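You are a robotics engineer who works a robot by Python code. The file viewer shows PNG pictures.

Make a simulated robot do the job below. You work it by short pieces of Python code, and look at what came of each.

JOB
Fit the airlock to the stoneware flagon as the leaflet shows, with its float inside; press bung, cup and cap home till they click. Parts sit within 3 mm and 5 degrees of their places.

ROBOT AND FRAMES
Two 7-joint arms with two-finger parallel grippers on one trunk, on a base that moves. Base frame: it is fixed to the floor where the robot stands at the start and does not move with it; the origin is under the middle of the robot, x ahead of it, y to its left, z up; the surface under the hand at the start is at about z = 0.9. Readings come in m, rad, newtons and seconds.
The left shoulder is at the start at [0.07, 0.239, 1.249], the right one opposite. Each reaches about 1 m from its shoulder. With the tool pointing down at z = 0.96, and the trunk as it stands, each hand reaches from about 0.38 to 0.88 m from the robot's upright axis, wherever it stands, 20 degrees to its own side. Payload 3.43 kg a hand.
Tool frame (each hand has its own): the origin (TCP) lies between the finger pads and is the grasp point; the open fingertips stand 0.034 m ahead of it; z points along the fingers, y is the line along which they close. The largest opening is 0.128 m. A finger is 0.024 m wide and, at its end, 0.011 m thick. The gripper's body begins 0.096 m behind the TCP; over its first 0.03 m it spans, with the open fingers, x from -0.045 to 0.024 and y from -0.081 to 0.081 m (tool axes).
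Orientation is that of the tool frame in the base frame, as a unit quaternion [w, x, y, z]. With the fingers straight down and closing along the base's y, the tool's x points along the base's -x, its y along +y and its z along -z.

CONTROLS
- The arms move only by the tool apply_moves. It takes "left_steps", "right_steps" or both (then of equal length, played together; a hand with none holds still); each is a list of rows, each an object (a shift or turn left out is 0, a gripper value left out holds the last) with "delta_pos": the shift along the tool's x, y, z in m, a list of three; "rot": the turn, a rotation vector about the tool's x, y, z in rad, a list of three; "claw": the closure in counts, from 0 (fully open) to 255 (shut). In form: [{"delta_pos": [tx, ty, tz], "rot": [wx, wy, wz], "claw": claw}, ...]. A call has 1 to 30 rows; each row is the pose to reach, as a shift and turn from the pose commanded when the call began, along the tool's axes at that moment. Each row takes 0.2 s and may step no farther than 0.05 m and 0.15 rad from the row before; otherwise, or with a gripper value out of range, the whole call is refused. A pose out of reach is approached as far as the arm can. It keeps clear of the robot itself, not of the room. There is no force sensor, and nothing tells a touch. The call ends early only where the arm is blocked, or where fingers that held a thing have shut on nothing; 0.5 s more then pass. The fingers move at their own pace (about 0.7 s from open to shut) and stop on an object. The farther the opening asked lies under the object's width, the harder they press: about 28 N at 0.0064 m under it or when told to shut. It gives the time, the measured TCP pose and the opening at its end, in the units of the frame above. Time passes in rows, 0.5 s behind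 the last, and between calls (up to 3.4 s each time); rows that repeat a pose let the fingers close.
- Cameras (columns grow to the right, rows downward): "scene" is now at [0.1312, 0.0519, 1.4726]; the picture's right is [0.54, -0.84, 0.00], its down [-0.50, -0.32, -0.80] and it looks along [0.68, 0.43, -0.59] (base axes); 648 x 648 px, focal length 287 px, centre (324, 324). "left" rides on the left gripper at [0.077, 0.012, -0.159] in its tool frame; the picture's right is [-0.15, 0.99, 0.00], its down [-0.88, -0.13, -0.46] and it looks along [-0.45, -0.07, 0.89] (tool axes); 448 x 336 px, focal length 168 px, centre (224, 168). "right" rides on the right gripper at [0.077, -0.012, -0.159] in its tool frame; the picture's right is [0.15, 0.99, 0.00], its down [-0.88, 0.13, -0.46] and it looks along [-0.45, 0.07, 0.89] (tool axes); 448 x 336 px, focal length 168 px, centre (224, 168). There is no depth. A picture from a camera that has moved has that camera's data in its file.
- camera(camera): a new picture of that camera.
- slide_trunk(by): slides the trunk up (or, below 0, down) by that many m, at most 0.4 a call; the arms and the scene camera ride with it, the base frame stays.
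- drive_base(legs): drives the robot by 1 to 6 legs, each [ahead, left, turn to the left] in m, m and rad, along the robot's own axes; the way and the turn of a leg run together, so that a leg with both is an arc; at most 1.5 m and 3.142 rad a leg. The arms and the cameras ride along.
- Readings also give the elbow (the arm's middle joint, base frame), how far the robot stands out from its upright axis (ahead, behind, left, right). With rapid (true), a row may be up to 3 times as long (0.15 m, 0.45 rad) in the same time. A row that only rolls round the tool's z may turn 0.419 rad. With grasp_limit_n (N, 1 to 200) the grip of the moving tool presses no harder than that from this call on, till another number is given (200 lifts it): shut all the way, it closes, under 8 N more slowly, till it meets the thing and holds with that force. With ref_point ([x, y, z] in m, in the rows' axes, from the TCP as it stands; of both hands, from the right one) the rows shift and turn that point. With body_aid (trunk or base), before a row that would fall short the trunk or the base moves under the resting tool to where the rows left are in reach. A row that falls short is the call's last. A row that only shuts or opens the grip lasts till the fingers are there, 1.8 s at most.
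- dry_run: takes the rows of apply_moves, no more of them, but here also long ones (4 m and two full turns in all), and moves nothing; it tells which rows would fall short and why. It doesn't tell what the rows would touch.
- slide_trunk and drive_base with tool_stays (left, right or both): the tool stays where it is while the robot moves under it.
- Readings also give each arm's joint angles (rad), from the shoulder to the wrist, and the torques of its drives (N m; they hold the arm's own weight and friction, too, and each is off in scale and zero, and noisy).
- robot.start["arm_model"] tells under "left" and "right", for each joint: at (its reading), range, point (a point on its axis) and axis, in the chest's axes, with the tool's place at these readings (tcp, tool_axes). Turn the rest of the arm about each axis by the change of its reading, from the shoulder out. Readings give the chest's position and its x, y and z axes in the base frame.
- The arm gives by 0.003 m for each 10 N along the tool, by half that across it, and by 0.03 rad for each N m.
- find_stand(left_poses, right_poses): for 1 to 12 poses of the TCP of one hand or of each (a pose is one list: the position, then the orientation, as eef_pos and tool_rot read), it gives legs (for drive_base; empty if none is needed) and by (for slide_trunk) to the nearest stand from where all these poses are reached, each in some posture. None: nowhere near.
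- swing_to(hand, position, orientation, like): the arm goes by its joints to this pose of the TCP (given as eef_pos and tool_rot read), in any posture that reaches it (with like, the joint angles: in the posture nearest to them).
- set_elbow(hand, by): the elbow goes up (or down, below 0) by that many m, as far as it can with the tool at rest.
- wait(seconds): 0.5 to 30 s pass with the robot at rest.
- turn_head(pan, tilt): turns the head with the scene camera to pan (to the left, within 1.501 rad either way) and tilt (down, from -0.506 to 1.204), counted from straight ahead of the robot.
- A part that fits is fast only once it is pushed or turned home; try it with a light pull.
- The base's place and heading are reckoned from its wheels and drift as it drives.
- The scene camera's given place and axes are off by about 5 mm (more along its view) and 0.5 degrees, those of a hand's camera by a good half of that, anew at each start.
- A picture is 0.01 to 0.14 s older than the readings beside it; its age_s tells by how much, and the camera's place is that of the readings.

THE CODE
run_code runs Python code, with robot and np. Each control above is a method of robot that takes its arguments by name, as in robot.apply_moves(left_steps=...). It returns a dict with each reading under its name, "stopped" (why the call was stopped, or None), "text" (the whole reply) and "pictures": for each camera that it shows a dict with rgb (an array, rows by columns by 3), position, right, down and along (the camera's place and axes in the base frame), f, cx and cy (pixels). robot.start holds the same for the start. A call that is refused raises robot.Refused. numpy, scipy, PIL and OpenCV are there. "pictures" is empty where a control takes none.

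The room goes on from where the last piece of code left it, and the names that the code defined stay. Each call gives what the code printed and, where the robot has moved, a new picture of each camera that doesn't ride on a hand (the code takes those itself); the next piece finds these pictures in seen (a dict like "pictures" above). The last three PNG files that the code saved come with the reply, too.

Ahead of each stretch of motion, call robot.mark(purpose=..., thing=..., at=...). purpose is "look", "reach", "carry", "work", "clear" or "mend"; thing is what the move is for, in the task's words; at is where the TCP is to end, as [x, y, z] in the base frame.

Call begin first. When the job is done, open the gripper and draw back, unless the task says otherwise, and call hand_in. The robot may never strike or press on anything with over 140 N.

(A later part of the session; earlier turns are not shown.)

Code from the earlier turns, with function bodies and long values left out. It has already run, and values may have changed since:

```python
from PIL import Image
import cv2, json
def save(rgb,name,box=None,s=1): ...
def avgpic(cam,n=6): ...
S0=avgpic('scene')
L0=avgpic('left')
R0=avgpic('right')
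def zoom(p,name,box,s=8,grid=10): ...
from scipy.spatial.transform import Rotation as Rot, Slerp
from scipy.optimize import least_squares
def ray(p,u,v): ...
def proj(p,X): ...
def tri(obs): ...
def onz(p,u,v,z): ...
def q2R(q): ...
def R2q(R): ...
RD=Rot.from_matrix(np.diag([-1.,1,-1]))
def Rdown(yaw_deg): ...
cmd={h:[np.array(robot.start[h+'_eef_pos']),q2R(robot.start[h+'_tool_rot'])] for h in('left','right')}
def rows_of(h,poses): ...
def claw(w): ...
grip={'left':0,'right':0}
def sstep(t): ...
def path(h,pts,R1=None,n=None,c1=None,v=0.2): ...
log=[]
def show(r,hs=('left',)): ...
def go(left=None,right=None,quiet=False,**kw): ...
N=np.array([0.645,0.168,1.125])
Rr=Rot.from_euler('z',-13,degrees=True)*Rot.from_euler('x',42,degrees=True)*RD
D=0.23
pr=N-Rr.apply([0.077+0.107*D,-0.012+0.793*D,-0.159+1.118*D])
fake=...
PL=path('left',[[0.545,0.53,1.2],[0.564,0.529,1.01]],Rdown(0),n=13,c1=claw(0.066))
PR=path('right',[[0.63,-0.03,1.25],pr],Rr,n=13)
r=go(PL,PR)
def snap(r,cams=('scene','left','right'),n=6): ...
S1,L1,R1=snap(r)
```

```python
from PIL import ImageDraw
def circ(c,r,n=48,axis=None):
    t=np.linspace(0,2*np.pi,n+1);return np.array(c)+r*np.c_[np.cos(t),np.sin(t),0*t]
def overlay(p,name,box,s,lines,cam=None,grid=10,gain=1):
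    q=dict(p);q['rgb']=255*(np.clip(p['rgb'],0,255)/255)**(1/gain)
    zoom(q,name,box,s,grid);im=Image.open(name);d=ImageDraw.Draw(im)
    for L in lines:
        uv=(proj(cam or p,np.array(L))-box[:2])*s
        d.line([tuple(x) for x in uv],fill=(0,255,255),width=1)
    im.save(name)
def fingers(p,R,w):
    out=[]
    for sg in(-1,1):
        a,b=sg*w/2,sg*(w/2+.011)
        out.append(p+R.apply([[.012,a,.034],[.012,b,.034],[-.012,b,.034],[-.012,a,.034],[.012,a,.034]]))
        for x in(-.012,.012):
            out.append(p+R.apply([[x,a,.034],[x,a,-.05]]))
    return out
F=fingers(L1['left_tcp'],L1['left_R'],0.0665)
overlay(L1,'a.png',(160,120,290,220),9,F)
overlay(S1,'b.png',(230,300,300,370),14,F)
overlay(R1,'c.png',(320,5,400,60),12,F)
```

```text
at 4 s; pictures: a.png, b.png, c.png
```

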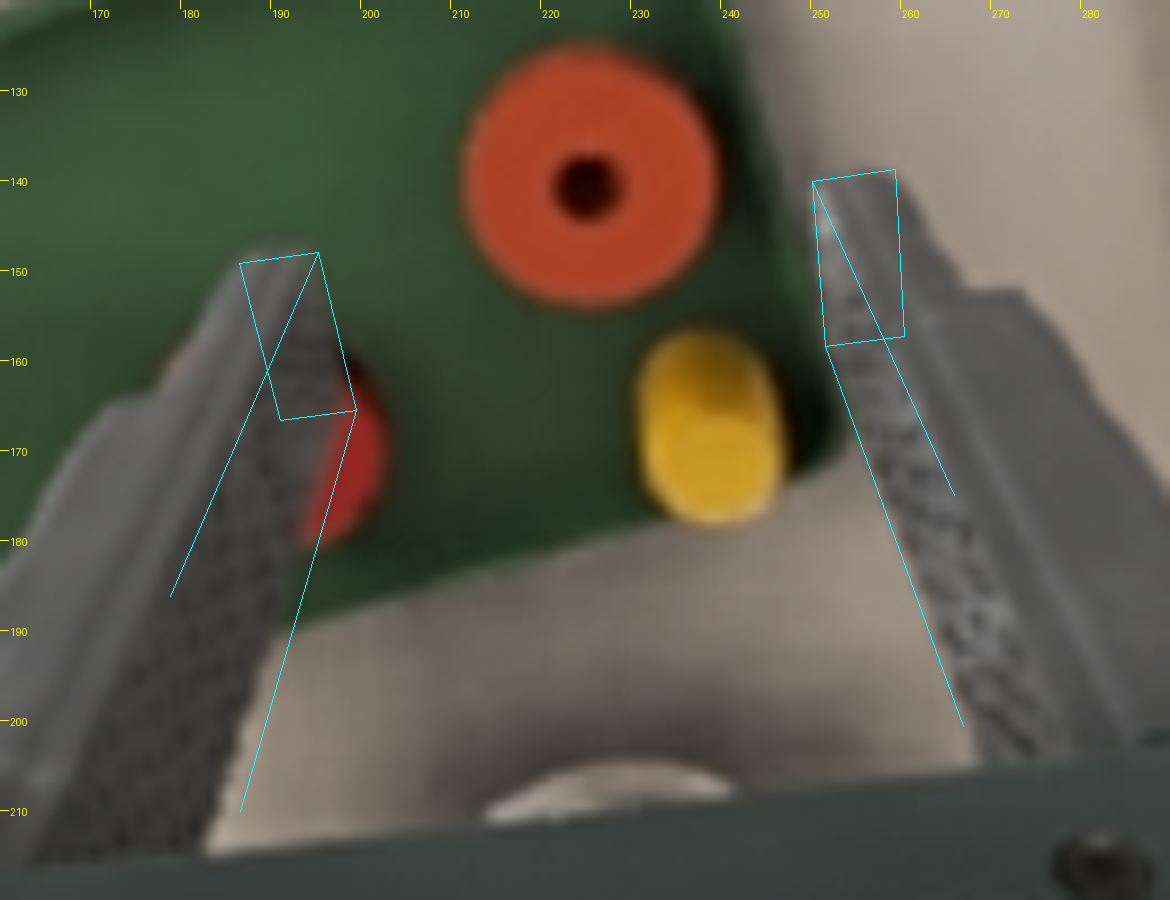

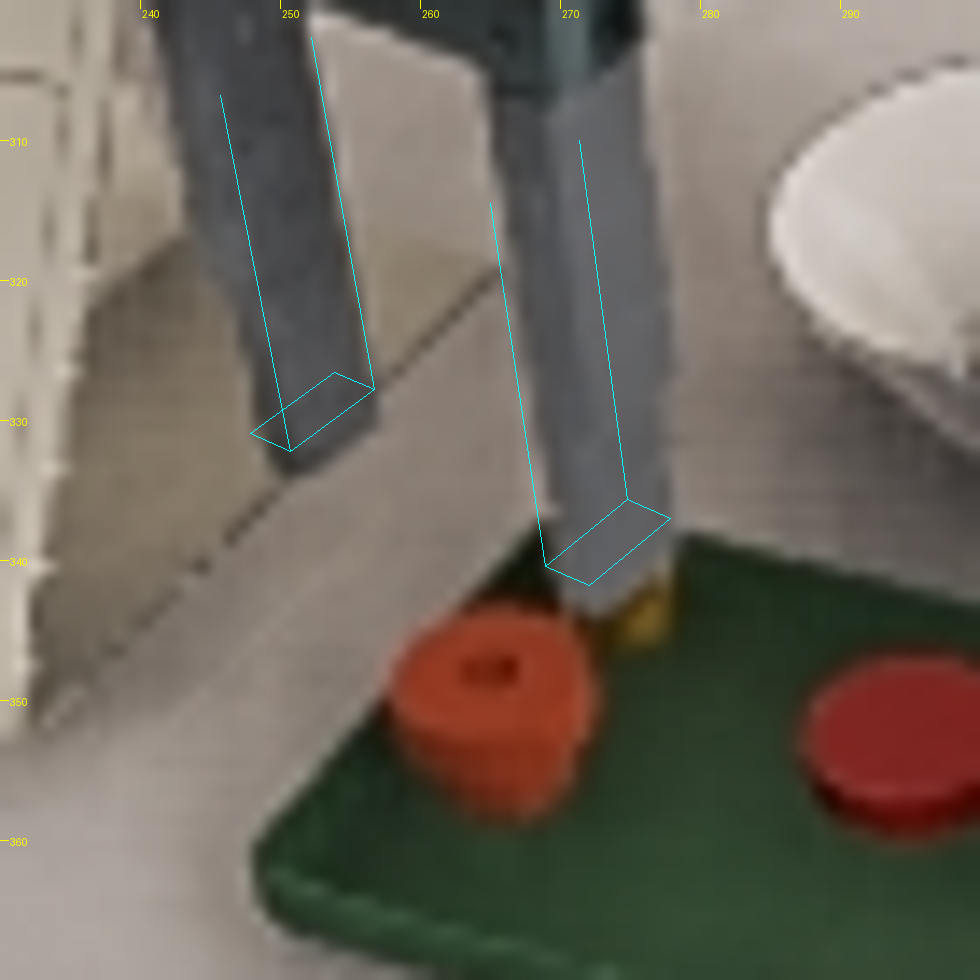

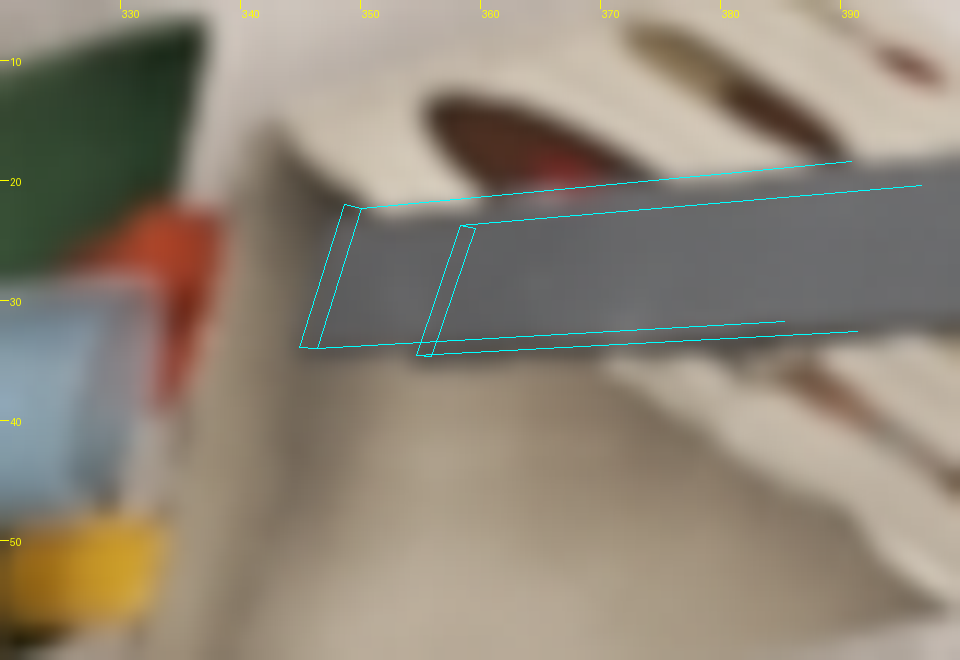

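```python
def blob(p,u,v,rad,fn,frac=.5):
    s=8;x0,y0=int(u-rad-2),int(v-rad-2);n=int(2*rad+5)
    a=cv2.resize(p['rgb'][y0:y0+n,x0:x0+n].astype(np.float32),None,fx=s,fy=s,interpolation=cv2.INTER_CUBIC)
    f=fn(a);yy,xx=np.mgrid[:f.shape[0],:f.shape[1]];xx=(xx+.5)/s+x0;yy=(yy+.5)/s+y0
    d=np.hypot(xx-u,yy-v);hi=np.percentile(f[d<rad*.4],85);lo=np.median(f[(d>rad*.9)&(d<rad*1.05)])
    m=(f>lo+frac*(hi-lo))&(d<rad)
    k,lab=cv2.connectedComponents(m.astype(np.uint8));m=lab==np.bincount(lab[m]).argmax()
    return round(xx[m].mean(),2),round(yy[m].mean(),2),round(2*np.sqrt(m.sum()/np.pi)/s,2)
dark=lambda a:-a[...,0]; red=lambda a:a[...,0]-a[...,1]
print('hole',blob(S0,265.6,347.9,3,dark),blob(S1,265,347.9,3,dark),blob(R0,356.7,123.7,3.5,dark),blob(L0,226.1,142.4,3.5,dark),blob(L1,225.3,140.8,7,dark))
print('cap',blob(S0,295.6,352,10,red),blob(S1,295.3,352,10,red),blob(R0,326.4,133.8,10,red),blob(L0,210,155.4,9,red))
print('mouth',blob(S0,406,332.1,8,dark),blob(S1,406,332.1,8,dark),blob(R0,245.9,147.6,7,dark),blob(R1,329.2,81.2,13,dark))
print('dot',blob(S0,211.5,325.7,8,red),blob(S1,211,325.7,8,red),blob(L0,282,129,7,red),blob(L1,380,103,24,red),blob(R0,425,125,9,red))
```

```text
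hole (np.float64(265.59), np.float64(348.15), np.float64(2.67)) (np.float64(265.21), np.float64(347.9), np.float64(3.19)) (np.float64(356.79), np.float64(123.92), np.float64(3.24)) (np.float64(226.14), np.float64(142.52), np.float64(2.8)) (np.float64(225.24), np.float64(140.85), np.float64(6.98))
cap (np.float64(295.51), np.float64(353.0), np.float64(13.84)) (np.float64(295.29), np.float64(353.07), np.float64(14.14)) (np.float64(326.0), np.float64(133.7), np.float64(14.06)) (np.float64(209.99), np.float64(155.25), np.float64(11.55))
mouth (np.float64(406.11), np.float64(332.42), np.float64(10.35)) (np.float64(405.52), np.float64(332.04), np.float64(10.43)) (np.float64(245.69), np.float64(147.71), np.float64(10.22)) (np.float64(329.32), np.float64(81.22), np.float64(11.77))
dot (np.float64(211.54), np.float64(325.65), np.float64(9.14)) (np.float64(211.02), np.float64(325.59), np.float64(9.16)) (np.float64(281.26), np.float64(128.94), np.float64(8.33)) (np.float64(379.69), np.float64(102.77), np.float64(25.15)) (np.float64(424.76), np.float64(125.12), np.float64(8.93))
at 4 s; pictures: none, as the robot has not moved
```

```python
def camR(p): 
    M=np.c_[p['right'],p['down'],p['along']];U,_,V=np.linalg.svd(M);return Rot.from_matrix(U@V)
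def mk(M): U,_,V=np.linalg.svd(np.array(M).T);return Rot.from_matrix(U@V)
MNT={'left':(np.array([.0772,.0117,-.159]),mk([[-.1474,.9891,-.0007],[-.8808,-.1315,-.4547],[-.4498,-.067,.8906]])),
     'right':(np.array([.0772,-.0117,-.159]),mk([[.1474,.9891,-.0005],[-.8808,.1312,-.4547],[-.4498,.067,.8906]]))}
# stations: left tcp (commanded), pictures
ST={}
def station(k,S,L,R,rk=1): ST[k]=dict(p=cmd['left'][0].copy(),R=cmd['left'][1],S=S,L=L,Rp=R,rk=rk)
ST[0]=dict(p=np.array(robot.start['left_eef_pos']),R=q2R(robot.start['left_tool_rot']),S=S0,L=L0,Rp=R0,rk=0)
station(1,S1,L1,R1)
RP={0:(np.array(robot.start['right_eef_pos']),q2R(robot.start['right_tool_rot'])),1:(cmd['right'][0].copy(),cmd['right'][1])}
PT={'hole':[.564,.53,.93],'cap':[.613,.46,.91],'float':[.617,.545,.93],'cup':[.585,.367,.986],'mouth':[.645,.168,1.085],'dot':[.55,.7,.97],'lc':[.52,.634,.895]}
OBS=[(0,'S','hole',265.6,348.1,.3),(1,'S','hole',265.15,347.9,.3),(0,'R','hole',356.75,123.85,.3),(0,'L','hole',226.14,142.5,.2),(1,'L','hole',225.24,140.85,.2),
(0,'S','cap',295.6,352.1,.3),(1,'S','cap',295.3,352.1,.3),(0,'R','cap',326.4,133.8,.4),(0,'L','cap',210,155.4,.3),
(0,'S','float',273.7,336.2,.4),(0,'R','float',352.5,139.8,.6),(0,'L','float',232.3,155.6,.4),(1,'L','float',239.3,171.7,.4),(1,'R','float',331.5,52.5,.7),
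(0,'S','cup',316.4,348.8,.4),(0,'R','cup',313.2,126.6,.5),(0,'L','cup',180.1,160.2,.5),(1,'L','cup',103.8,186.5,.8),
(0,'S','mouth',406.1,332.3,.3),(1,'S','mouth',405.55,332.0,.3),(0,'R','mouth',245.7,147.7,.3),(1,'R','mouth',329.4,81.1,.3),
(0,'S','dot',211.54,325.65,.2),(1,'S','dot',211.02,325.6,.2),(0,'L','dot',281.26,128.94,.2),(1,'L','dot',379.2,102.8,.5),(0,'R','dot',424.7,125.1,.3),
(0,'S','lc',232,352.7,.6),(0,'L','lc',253,123.5,.6),(1,'L','lc',287.5,95.5,.8),(1,'R','lc',342.8,15,.8),
# tool-fixed points
(1,'L',(.012,-.0332,.034),194.5,147.1,.4),(1,'L',(.012,.0332,.034),249.7,139.6,.4),(1,'L',(-.012,-.0332,.034),198.5,164.3,.7),(1,'L',(-.012,.0332,.034),251.3,157.8,.9),
(1,'S',(.012,.0332,.034),251.0,334.4,.5),(1,'S',(-.012,.0332,.034),257.2,330.1,.5),(1,'S',(.012,-.0442,.034),272.7,344.3,.5),
(1,'R',(-.012,-.0442,.034),344.5,34.9,.7)]
def solve(verbose=True):
    keys={};x0=[];sg=[]
    def add(k,v,s):
        keys[k]=slice(len(x0),len(x0)+len(v));x0.extend(v);sg.extend(s)
    d=np.radians
    for k in ST:
        add(('e',k),[0]*6,[.0005]*3+[d(.12)]*3)
        add(('s',k),[0]*6,[.0004]*3+[d(.07)]*3)
        add(('r',k),[0]*6,[.0004]*3+[d(.05)]*3)
    for k in RP: add(('rp',k),[0]*6,[.0008]*3+[d(.15)]*3)
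    add('ro',[0]*3,[.002]*3)
    add('ml',[0]*6,[.002]*3+[d(.25)]*3);add('mr',[0]*6,[.002]*3+[d(.25)]*3);add('ms',[0]*6,[.005]*3+[d(.45)]*3)
    for k,v in PT.items(): add(('p',k),list(v),[1]*3)
    x0=np.array(x0,float);sg=np.array(sg)
    def tcp(x,k):
        e=x[keys['e',k]];return ST[k]['p']+e[:3],Rot.from_rotvec(e[3:])*ST[k]['R']
    def cam(x,k,c):
        if c=='S':
            e=x[keys['ms']]+x[keys['s',k]];o=S0['position']+e[:3];R=Rot.from_rotvec(e[3:])*camR(S0);P=S0
        else:
            if c=='L': p,Rt=tcp(x,k);m=x[keys['ml']];M=MNT['left'];P=L0
            else:
                rk=ST[k]['rk'];e=x[keys['rp',rk]]+x[keys['r',k]];p=RP[rk][0]+e[:3]+x[keys['ro']];Rt=Rot.from_rotvec(e[3:])*RP[rk][1];m=x[keys['mr']];M=MNT['right'];P=R0
            o=p+Rt.apply(M[0]+m[:3]);R=Rt*Rot.from_rotvec(m[3:])*M[1]
        A=R.as_matrix();return dict(position=o,right=A[:,0],down=A[:,1],along=A[:,2],f=P['f'],cx=P['cx'],cy=P['cy'])
    def res(x):
        out=[];C={};T={}
        for k,c,nm,u,v,s in OBS:
            if (k,c) not in C: C[k,c]=cam(x,k,c)
            if k not in T: T[k]=tcp(x,k)
            if isinstance(nm,str):
                X=x[keys['p',nm]]
                if nm.startswith('T_'): X=T[k][0]+T[k][1].apply(X)
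            else: X=T[k][0]+T[k][1].apply(nm)
            out.extend((proj(C[k,c],X)-[u,v])/s)
        return np.r_[out,(x-x0)/sg]
    s=least_squares(res,x0,x_scale=np.minimum(sg,.003),loss='soft_l1',f_scale=2);x=s.x
    cov=np.linalg.inv(s.jac.T@s.jac);sd=np.sqrt(np.diag(cov))
    rr=res(x)
    if verbose:
        for k in PT: print(k,x[keys['p',k]].round(4),'+-',(sd[keys['p',k]]*1000).round(1))
        for k in('ml','mr','ms'): print(k,(x[keys[k]][:3]*1000).round(1),np.degrees(x[keys[k]][3:]).round(2))
        for i,o in enumerate(OBS):
            if np.abs(rr[2*i:2*i+2]).max()>2: print('  res',o,(rr[2*i:2*i+2]*o[5]).round(2))
    global CAM,EST,TCP
    CAM=lambda k,c:cam(x,k,c);TCP=lambda k:tcp(x,k);EST={k:x[keys['p',k]] for k in PT}
solve()
```

```text
hole [0.5643 0.5314 0.931 ] +- [0.8 0.7 1.4]
cap [0.6133 0.4618 0.9109] +- [1.3 1.2 1.9]
float [0.6179 0.5465 0.9315] +- [1.1 0.9 1.6]
cup [0.5857 0.3686 0.9854] +- [1.1 1.1 1.5]
mouth [0.6424 0.1675 1.0858] +- [1.4 1.6 1.4]
dot [0.5355 0.7182 0.9569] +- [1.1 1.4 1.7]
lc [0.5195 0.6312 0.8996] +- [1.2 1.7 2.5]
ml [-0.   0.3  0.7] [ 0.04 -0.31 -0.18]
mr [0.5 0.  0.1] [ 0.1   0.1  -0.02]
ms [-0.8 -1.7  1.4] [ 0.57  0.2  -0.19]
at 4 s; pictures: none, as the robot has not moved
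```

```python
def cyl(c,prof): return [circ(np.array(c)+[0,0,dz],r) for dz,r in prof]
Ms=cyl(EST['hole'],[(0,.0195),(-.011,.0195),(-.031,.013),(0,.005)])+cyl(EST['cap'],[(0,.0215),(-.011,.0215)])+cyl(EST['float'],[(0,.012),(-.032,.012)])+cyl(EST['cup'],[(0,.018),(-.06,.018),(-.086,.015)])
overlay(S0,'a.png',(250,328,330,385),15,Ms,CAM(0,'S'),gain=1.4)
overlay(S0,'b.png',(250,328,330,385),15,[],CAM(0,'S'),gain=1.4)
overlay(L1,'c.png',(80,115,260,205),7,Ms,CAM(1,'L'),gain=1.4)
```

```text
at 4 s; pictures: a.png, b.png, c.png
```

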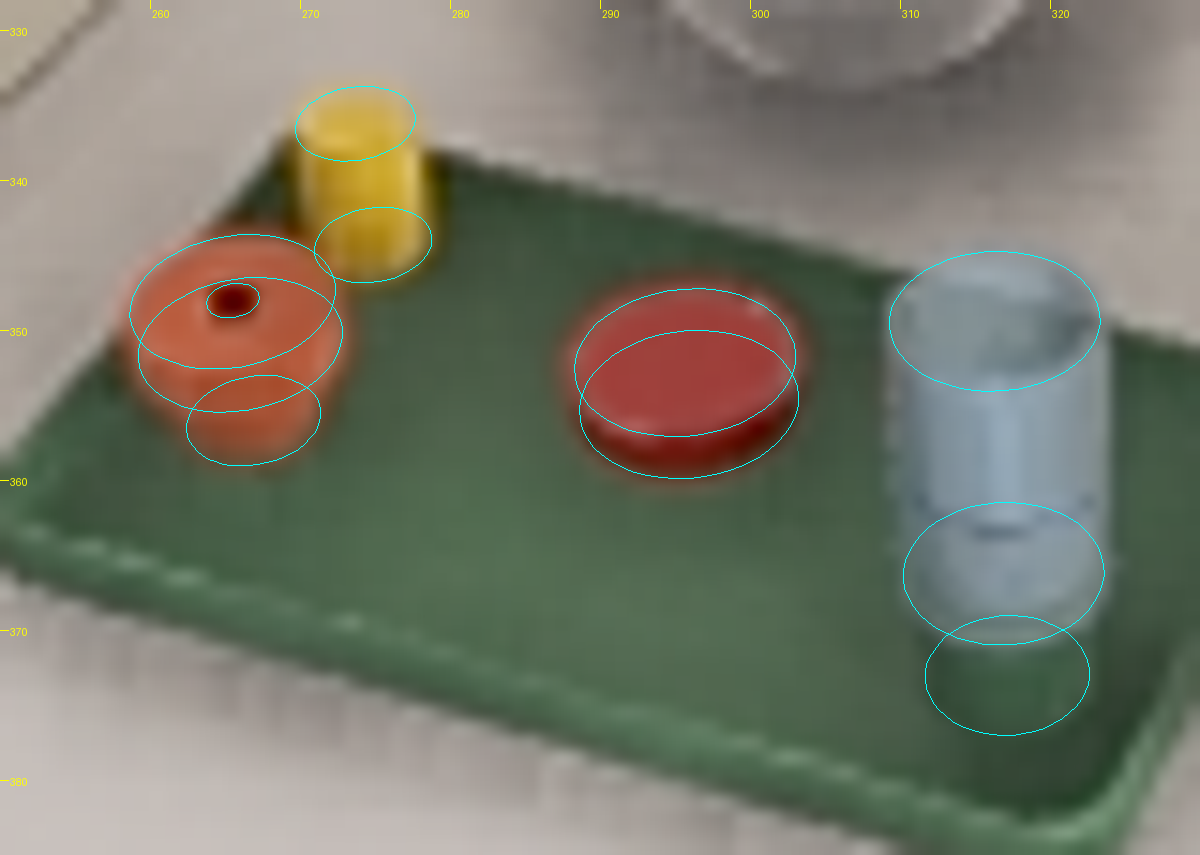

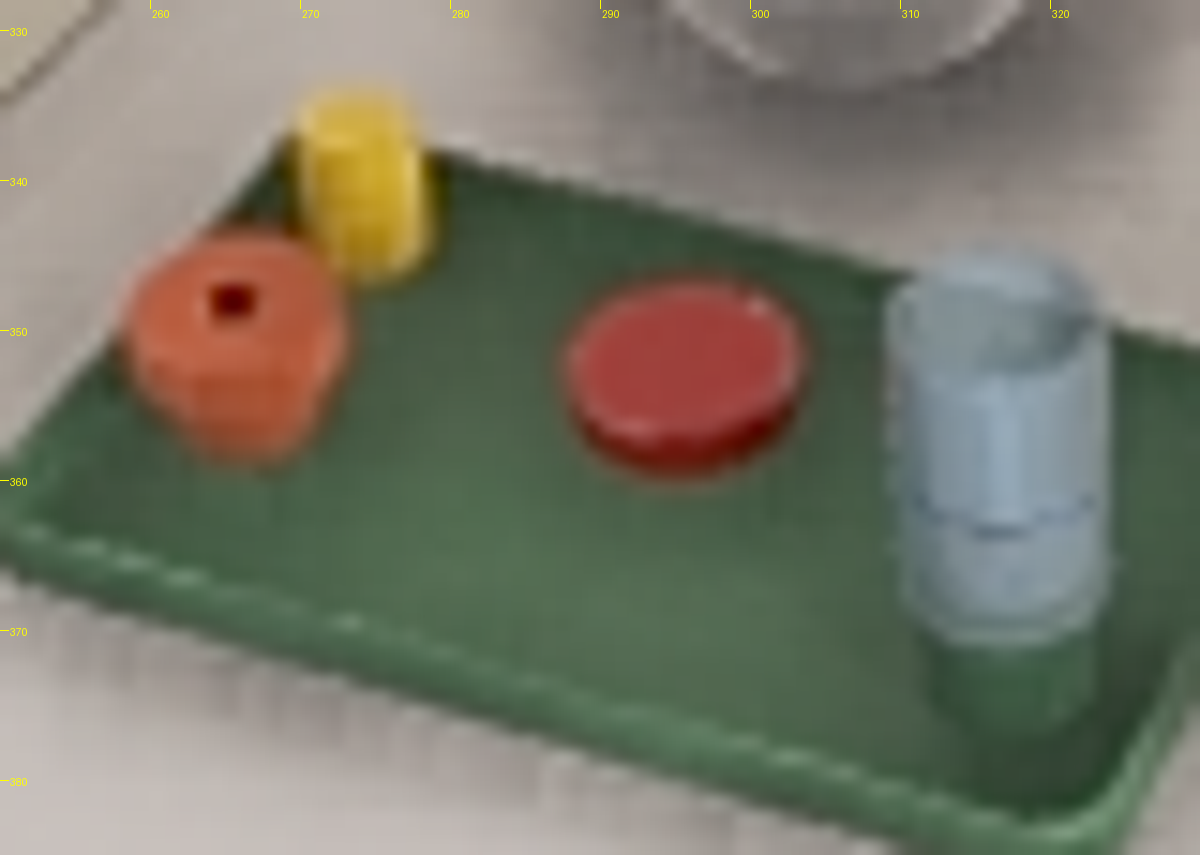

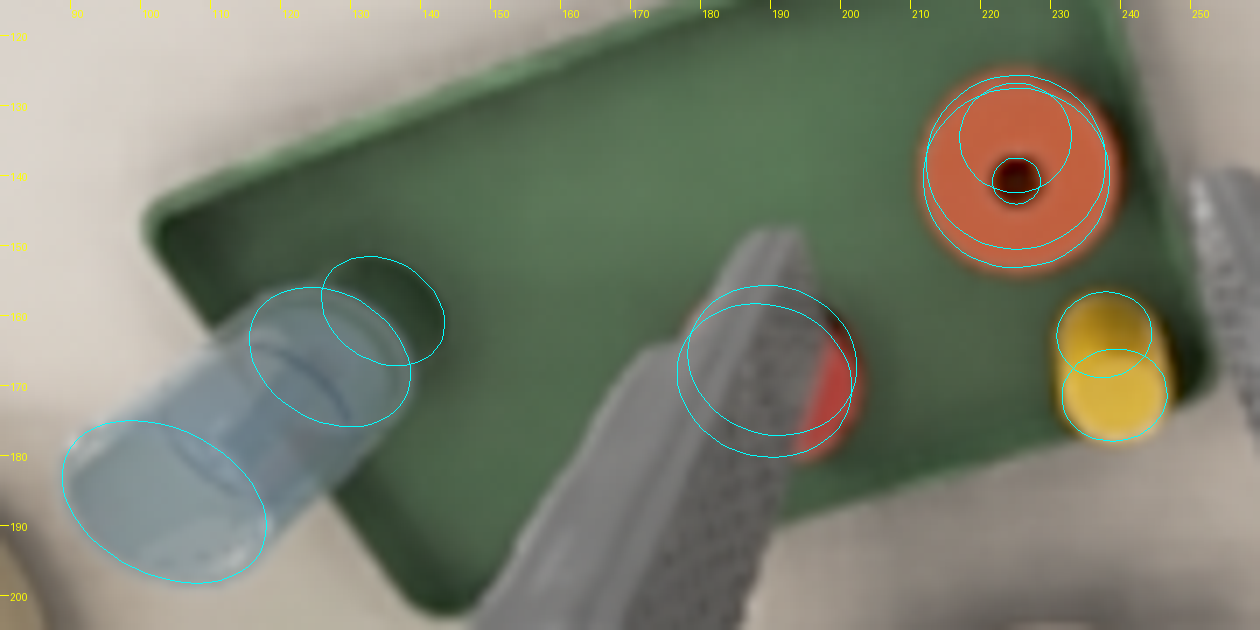

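```python
B=[0.5643,0.5316,0.9555]
robot.mark(purpose='reach',thing='bung',at=B)
r=go(path('left',[B],n=5,c1=claw(0.054)))
S2,L2,R2=snap(r);station(2,S2,L2,R2)
solve(False)
Ms=cyl(EST['hole'],[(0,.0205),(0,.005)])+cyl(EST['float'],[(0,.012),(-.032,.012)])+cyl(EST['cup'],[(0,.018),(-.06,.018)])+fingers(*TCP(2),0.054)
overlay(L2,'a.png',(170,115,290,215),9,Ms,CAM(2,'L'))
overlay(S2,'b.png',(240,320,310,375),14,Ms,CAM(2,'S'))
save(L2['rgb'],'c.png',None,2.5)
```

```text
t 5.3 stopped None
left pos [0.5631 0.5303 0.9583] err mm [-1.2 -1.3  2.8] rot err deg [0. 0. 0.] w 0.055
  q [-0.881, 2.168, 0.335, 1.653, 1.96, -0.944, 0.316] tau [23.32, 17.21, 9.98, -2.71, -0.06, 0.11, 0.07]
  chest [0.0051, 0.0005, 1.2492] base [0.0016, -0.0021, -0.004]
at 5 s; pictures: scene, a.png, b.png, c.png
```

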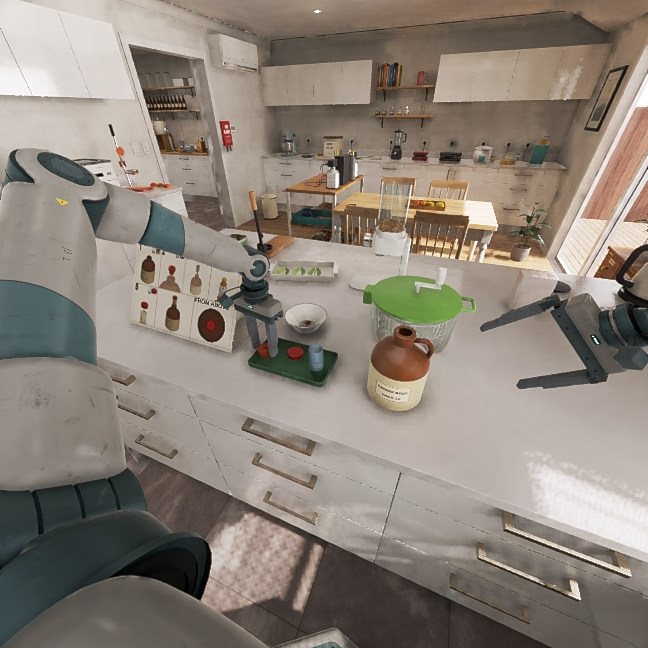

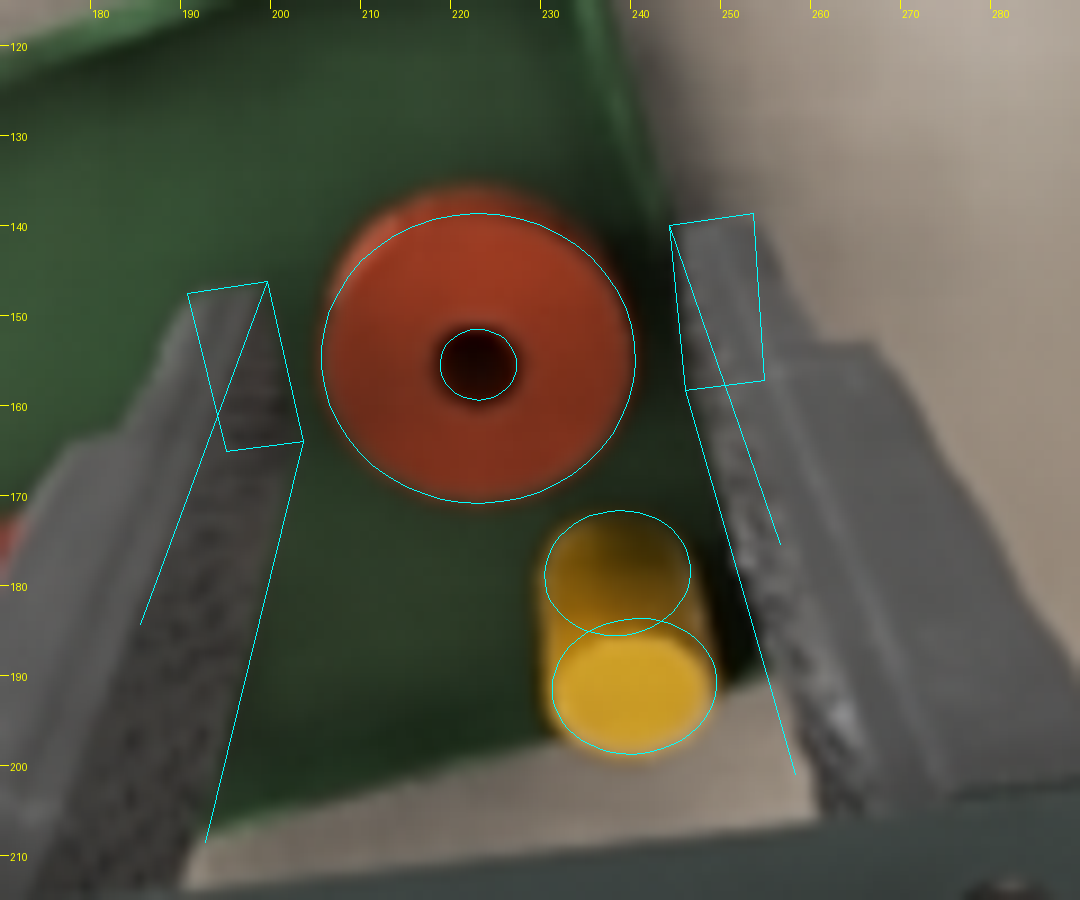

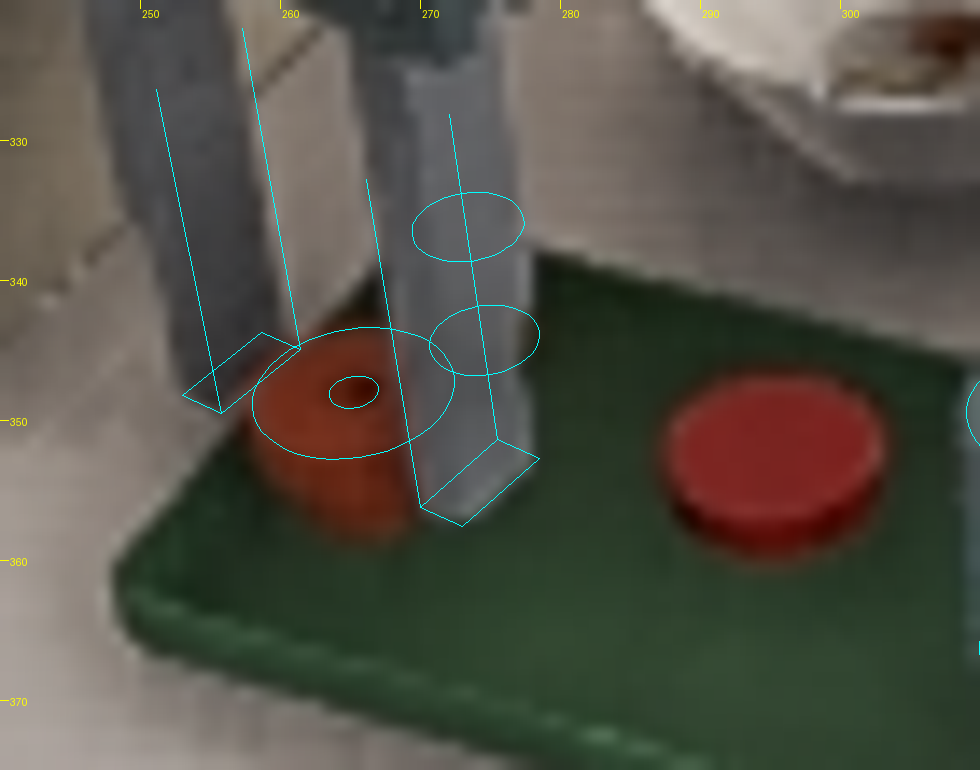

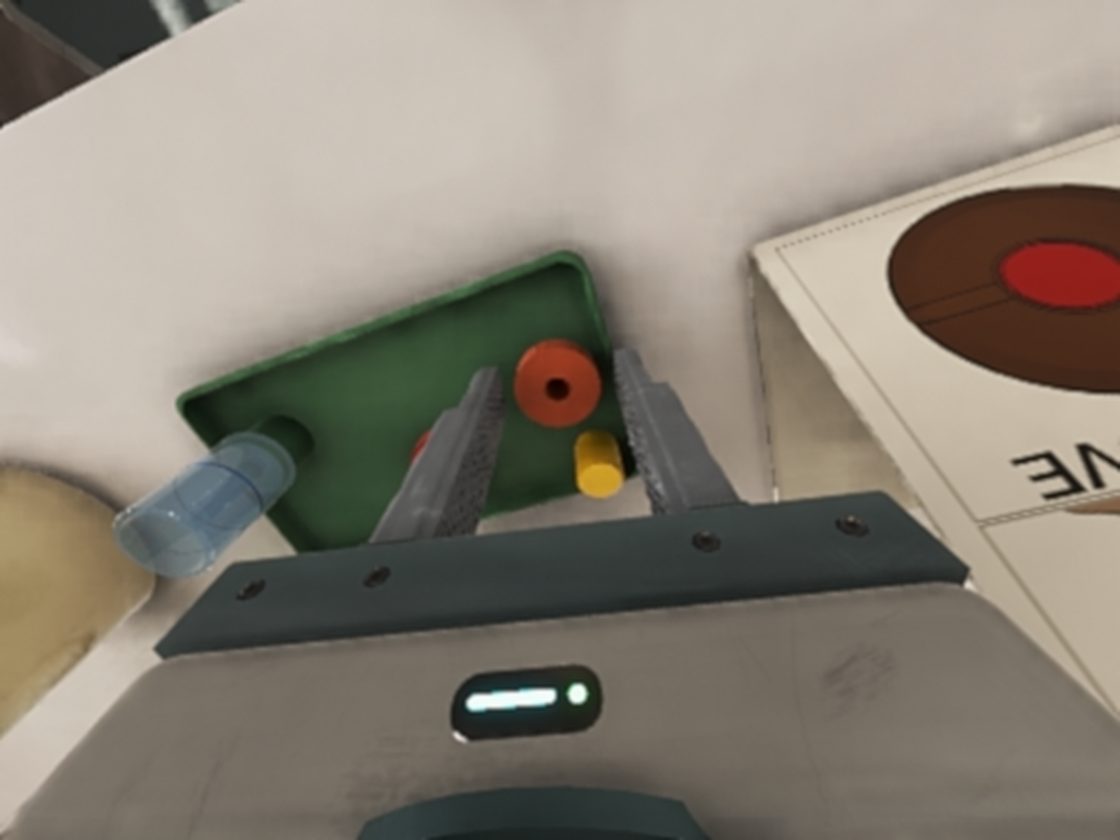

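```python
def hold(n=1,c=None): return [(cmd['left'][0],cmd['left'][1],c)]*n
h=blob(L2,223.1,155.6,8,dark);print(h)
OBS+=[(2,'L','hole',h[0],h[1],.2),(2,'L','float',239.9,191.7,.4),(2,'L','lc',300.5,98.5,1),(2,'S','cap',295.3,352.0,.3)]
r=go(hold(1,255))
if 0.03<r['left_gripper_width']<0.046:
    W=[0.638,0.235,1.185]
    robot.mark(purpose='carry',thing='bung',at=[0.642,0.168,1.15])
    r=go(path('left',[[0.5643,0.5316,1.06],[0.60,0.40,1.185],W],n=13))
    S3,L3,R3=snap(r);station(3,S3,L3,R3);solve(False)
    p,R=TCP(3)
    Ms=cyl(p+[0,0,-.0245],[(0,.0205),(0,.005),(-.012,.0205),(-.031,.0135)])+cyl(EST['mouth'],[(0,.0145),(0,.024)])+fingers(p,R,0.04)
    overlay(L3,'a.png',(140,105,270,195),9,Ms,CAM(3,'L'))
    overlay(S3,'b.png',(350,270,440,360),11,Ms,CAM(3,'S'))
    overlay(R3,'c.png',(300,40,448,130),8,Ms,CAM(3,'R'))
```

```text
(np.float64(222.99), np.float64(155.7), np.float64(8.84))
t 6.2 stopped None
left pos [0.5636 0.5298 0.9588] err mm [-0.7 -1.8  3.3] rot err deg [-0.34  0.23  0.  ] w 0.0381
  q [-0.885, 2.168, 0.34, 1.646, 1.969, -0.949, 0.309] tau [22.23, 19.07, 9.82, -3.08, -0.15, 0.2, 0.0]
  chest [0.0049, 0.0002, 1.2492] base [0.0016, -0.0021, -0.004]
Traceback (most recent call last):
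  File "code14", line 9, in <module>
    r=go(path('left',[[0.5643,0.5316,1.06],[0.60,0.40,1.185],W],n=13))
  File "code6", line 37, in go
    r=robot.apply_moves(**a,**kw)
Refused: row 7 steps farther than a row can; nothing moved
at 6 s; pictures: scene
```

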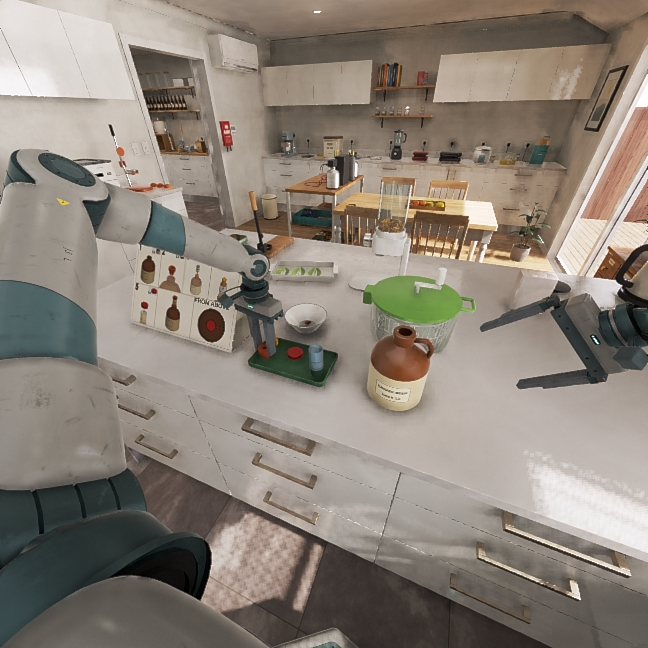

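```python
robot.mark(purpose='carry',thing='bung',at=W)
r=go(path('left',[[0.5643,0.5316,1.06],[0.60,0.40,1.185],W],v=0.23))
S3,L3,R3=snap(r);station(3,S3,L3,R3);solve(False)
p,R=TCP(3)
Ms=cyl(p+[0,0,-.0245],[(0,.0205),(0,.005),(-.012,.0205),(-.031,.0135)])+cyl(EST['mouth'],[(0,.0145),(0,.024)])+fingers(p,R,0.04)
overlay(L3,'a.png',(140,105,270,195),9,Ms,CAM(3,'L'))
overlay(S3,'b.png',(350,270,440,360),11,Ms,CAM(3,'S'))
overlay(R3,'c.png',(300,40,448,130),8,Ms,CAM(3,'R'))
```

```text
t 10.4 stopped None
left pos [0.6365 0.2333 1.187 ] err mm [-1.5 -1.7  2. ] rot err deg [-0.11  0.11 -0.11] w 0.0381
  q [-0.92, 2.553, 1.004, 1.58, 2.103, -1.417, 0.796] tau [29.41, 6.55, 11.53, -4.35, 0.02, 0.11, 0.14]
  chest [0.0056, 0.0008, 1.2487] base [0.0016, -0.0021, -0.004]
at 10 s; pictures: scene, a.png, b.png, c.png
```

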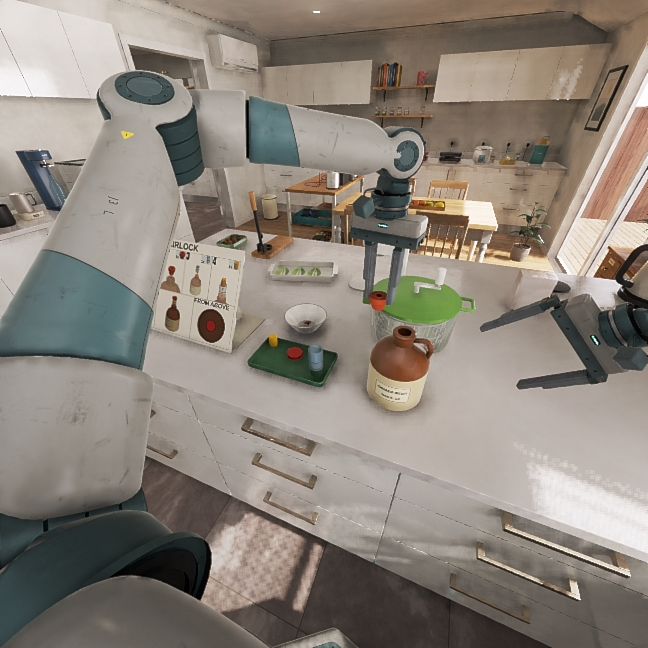

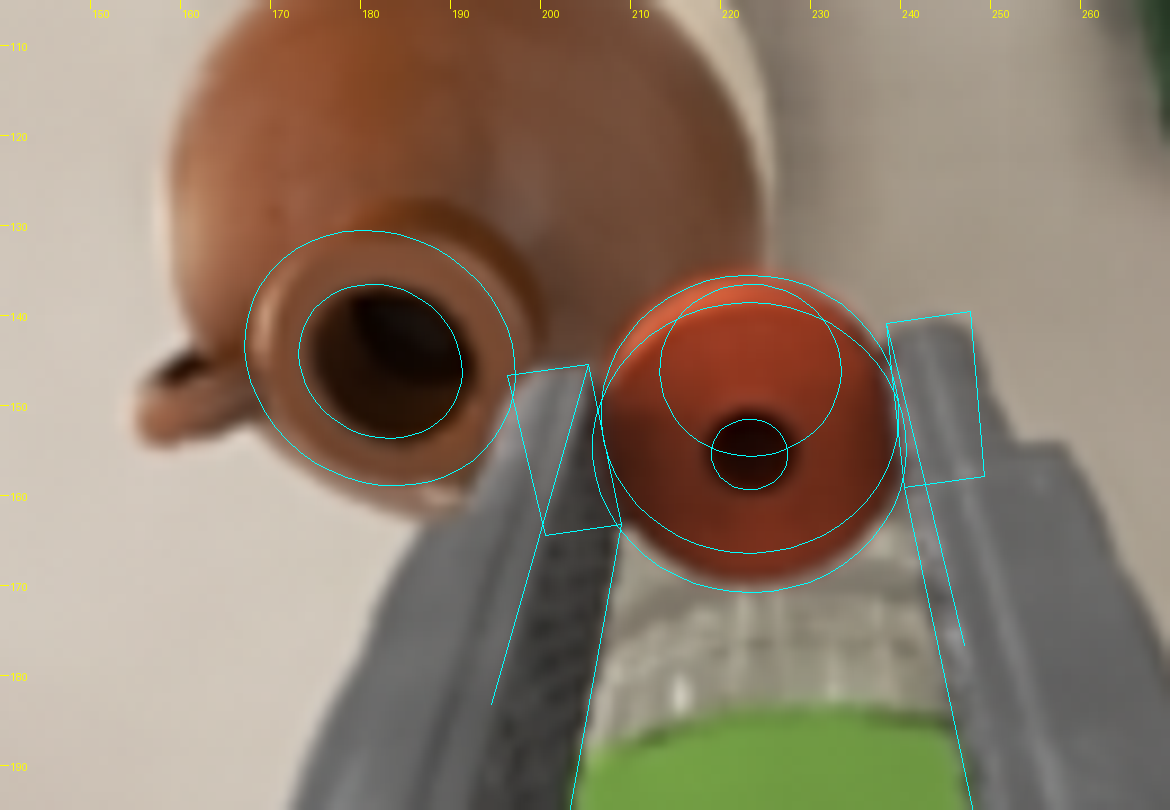

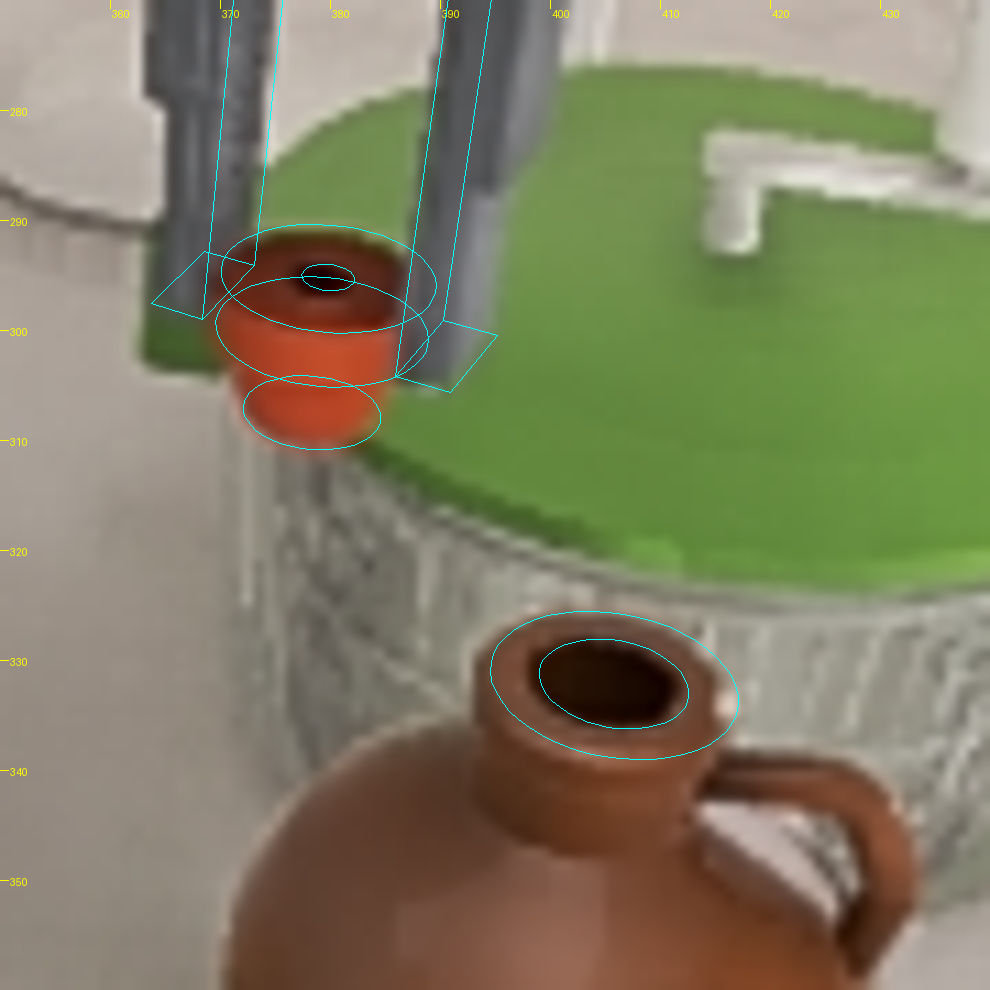

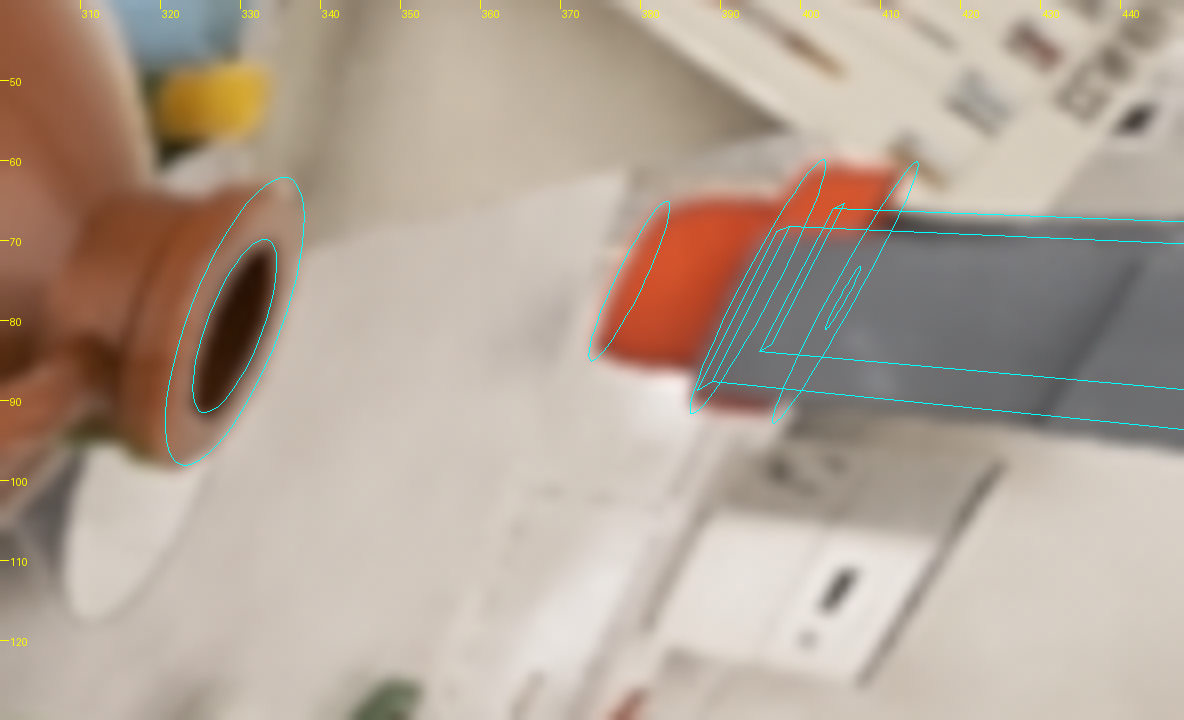

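```python
def ob(k,c,nm,u,v,rad,fn,s,du=0,dv=0):
    P=ST[k][{'S':'S','L':'L','R':'Rp'}[c]];h=blob(P,u,v,rad,fn);print(k,c,nm,[float(x) for x in h]);OBS.append((k,c,nm,h[0]+du,h[1]+dv,s))
PT['T_bung']=[0,0,.0245]
ob(3,'L','mouth',183.8,146,12,dark,.2);ob(3,'S','mouth',404.6,332,8,dark,.2,0,-.05);ob(3,'R','mouth',329.2,81.5,13,dark,.3,.1,-.1)
ob(3,'L','T_bung',223.3,155,8,dark,.2);ob(3,'S','T_bung',379.3,295.3,3.5,dark,.3)
ob(3,'S','dot',210.5,325.6,8,red,.2);ob(3,'S','cap',295,352,10,red,.3,.05,-.95)
OBS.append((3,'R','T_bung',404.9,76.3,.6))
solve()
for z in(1.15,1.115,1.25):
    print(robot.dry_run(left_steps=rows_of('left',path('left',[[.644,.169,z]])))['text'])
```

```text
3 L mouth [183.69, 145.36, 17.22]
3 S mouth [404.92, 332.12, 10.5]
3 R mouth [329.28, 81.48, 11.69]
3 L T_bung [223.43, 155.23, 9.31]
3 S T_bung [379.15, 295.43, 3.45]
3 S dot [210.86, 325.84, 9.17]
3 S cap [294.98, 353.24, 14.02]
hole [0.5643 0.5313 0.9315] +- [0.7 0.5 1.2]
cap [0.613  0.4618 0.9115] +- [1.2 1.1 1.7]
float [0.6177 0.546  0.9322] +- [1.  0.7 1.4]
cup [0.5856 0.3686 0.986 ] +- [1.  0.9 1.4]
mouth [0.6431 0.1689 1.085 ] +- [0.8 0.7 1.3]
dot [0.5354 0.7178 0.9572] +- [1.  1.3 1.6]
lc [0.5191 0.6306 0.9002] +- [1.  1.4 2.4]
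T_bung [0.0001 0.0002 0.0253] +- [0.7 0.4 1.4]
ml [0.1 0.5 0.5] [ 0.11 -0.34 -0.19]
mr [ 0.   0.2 -0. ] [ 0.08  0.16 -0.03]
ms [ 1.5 -2.4 -0.4] [ 0.67  0.21 -0.1 ]
left hand would fall short: row 2, 3 (row 2: joint 1, 2 at its end (1 is at the shoulder); short by 0.008 m and 0.0 rad; another posture of the arm reaches the last pose; with body_aid the robot looks for a place from which the rows are in reach)
left hand would fall short: row 3, 4 (row 3: joint 1, 2 at its end (1 is at the shoulder); short by 0.019 m and 0.0 rad; another posture of the arm reaches the last pose; with body_aid the robot looks for a place from which the rows are in reach)
left hand would fall short: row 3, 4 (row 3: joint 1, 2 at its end (1 is at the shoulder); short by 0.029 m and 0.0 rad; another posture of the arm reaches the last pose; with body_aid the robot looks for a place from which the rows are in reach)
at 10 s; pictures: scene
```

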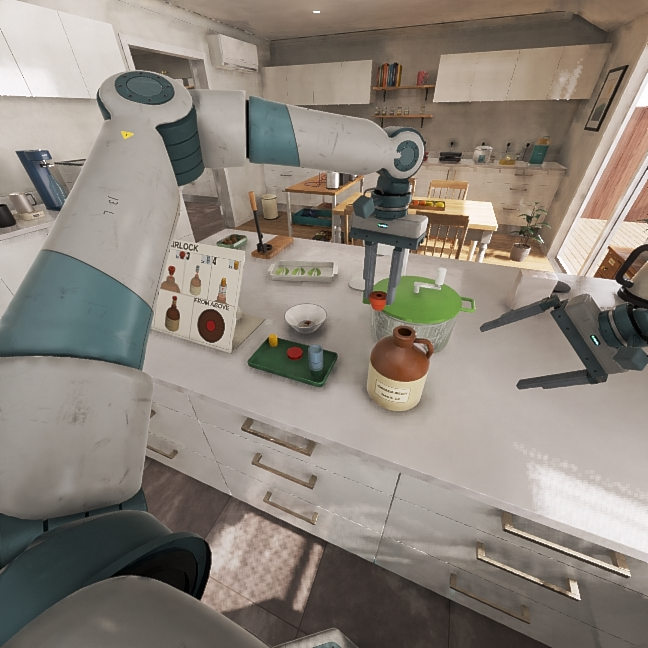

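```python
c=CAM(0,'S')
A=onz(c,28,332,.897);Bb=onz(c,648,532,.897);d=(Bb-A)[:2];d/=np.linalg.norm(d);print('counter edge',A,Bb,'dist',abs(A[0]*d[1]-A[1]*d[0]))
for z in(0.0,0.15,0.3):
    print(z,[onz(CAM(0,'L'),u,v,z).round(3) for u,v in((122,81),(160,79),(178,45),(88,56))],[onz(CAM(0,'R'),u,v,z).round(3) for u,v in((196,40),(233,45),(267,13))])
print(r['stands out'])
q=R2q(Rdown(0))
print(robot.find_stand(left_poses=[[.644,.169,1.11]+q,[.644,.169,1.26]+q,[.618,.546,.94]+q,[.585,.368,.97]+q])['text'])
AM=robot.start['arm_model']
def fk(h,q):
    m=AM[h];R=Rot.identity();t=np.zeros(3)
    for i in range(7):
        Ri=Rot.from_rotvec(np.array(m['axis'][i])/np.linalg.norm(m['axis'][i])*(q[i]-m['at'][i]));pi=np.array(m['point'][i])
        t=t+R.apply(pi-Ri.apply(pi));R=R*Ri
    return t+R.apply(m['tcp']),R*mk(m['tool_axes'])
def ik(h,p,Rt,q0,turn):
    Z=Rot.from_euler('z',-turn,degrees=True);p=Z.apply(p)-[.005,.001,1.249];Rt=Z*Rt
    rg=np.array(AM[h]['range']);lo,hi=rg[:,0]+.1,rg[:,1]-.1;q0=np.clip(q0,lo+.01,hi-.01)
    def f(q):
        a,b=fk(h,q);return np.r_[(a-p)*100,(b*Rt.inv()).as_rotvec()*30,(q-q0)*.05]
    s=least_squares(f,q0,bounds=(lo,hi));return s.x.round(2),np.abs(s.fun[:6]).max().round(3)
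for t in(0,-10,-14):
    print(t,[ik('left',p,Rdown(0),r['left_joint angles'],t) for p in([.644,.169,1.11],[.644,.169,1.26],[.618,.546,.94])],ik('right',*cmd['right'],r['right_joint angles'],t))
```

```text
counter edge [0.23599431 1.29203941 0.897     ] [ 0.57602353 -0.30635281  0.897     ] dist 0.4996712867487782
0.0 [array([ 0.256, -0.252,  0.   ]), array([0.286, 0.052, 0.   ]), array([0.092, 0.251, 0.   ]), array([ 0.062, -0.434,  0.   ])] [array([ 0.273, -0.144,  0.   ]), array([0.264, 0.121, 0.   ]), array([0.058, 0.317, 0.   ])]
0.15 [array([ 0.267, -0.172,  0.15 ]), array([0.294, 0.101, 0.15 ]), array([0.12 , 0.281, 0.15 ]), array([ 0.092, -0.337,  0.15 ])] [array([ 0.297, -0.119,  0.15 ]), array([0.288, 0.118, 0.15 ]), array([0.103, 0.294, 0.15 ])]
0.3 [array([ 0.278, -0.092,  0.3  ]), array([0.302, 0.151, 0.3  ]), array([0.147, 0.311, 0.3  ]), array([ 0.122, -0.239,  0.3  ])] [array([ 0.321, -0.095,  0.3  ]), array([0.313, 0.116, 0.3  ]), array([0.149, 0.272, 0.3  ])]
[0.732, 0.299, 0.542, 0.533]
legs: [[0.075, 0.0, 0.0]]
by: 0.0
0 [(array([-1.05,  2.47,  1.08,  1.79,  1.93, -1.24,  0.97]), np.float64(3.611)), (array([-1.05,  2.47,  1.41,  1.63,  1.98, -1.59,  0.96]), np.float64(3.54)), (array([-1.05,  2.31,  0.33,  1.39,  2.2 , -0.89,  0.1 ]), np.float64(0.0))] (array([ 1.43,  0.57, -1.32,  1.55, -1.4 ,  1.07, -2.02]), np.float64(0.0))
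-10 [(array([-0.97,  2.42,  0.92,  1.75,  1.98, -1.29,  1.  ]), np.float64(0.0)), (array([-0.81,  2.47,  1.02,  1.58,  2.14, -1.56,  0.91]), np.float64(0.0)), (array([-1.05,  1.83,  0.67,  1.5 ,  1.74, -1.19,  0.28]), np.float64(0.0))] (array([ 1.44,  0.31, -1.33,  1.35, -1.36,  1.11, -2.13]), np.float64(0.0))
-14 [(array([-0.93,  2.32,  0.89,  1.81,  1.95, -1.31,  1.04]), np.float64(0.0)), (array([-0.75,  2.38,  0.97,  1.63,  2.13, -1.57,  0.94]), np.float64(0.0)), (array([-1.05,  1.68,  0.77,  1.54,  1.64, -1.3 ,  0.29]), np.float64(0.0))] (array([ 1.45,  0.21, -1.33,  1.27, -1.35,  1.13, -2.19]), np.float64(0.0))
at 10 s; pictures: scene
```

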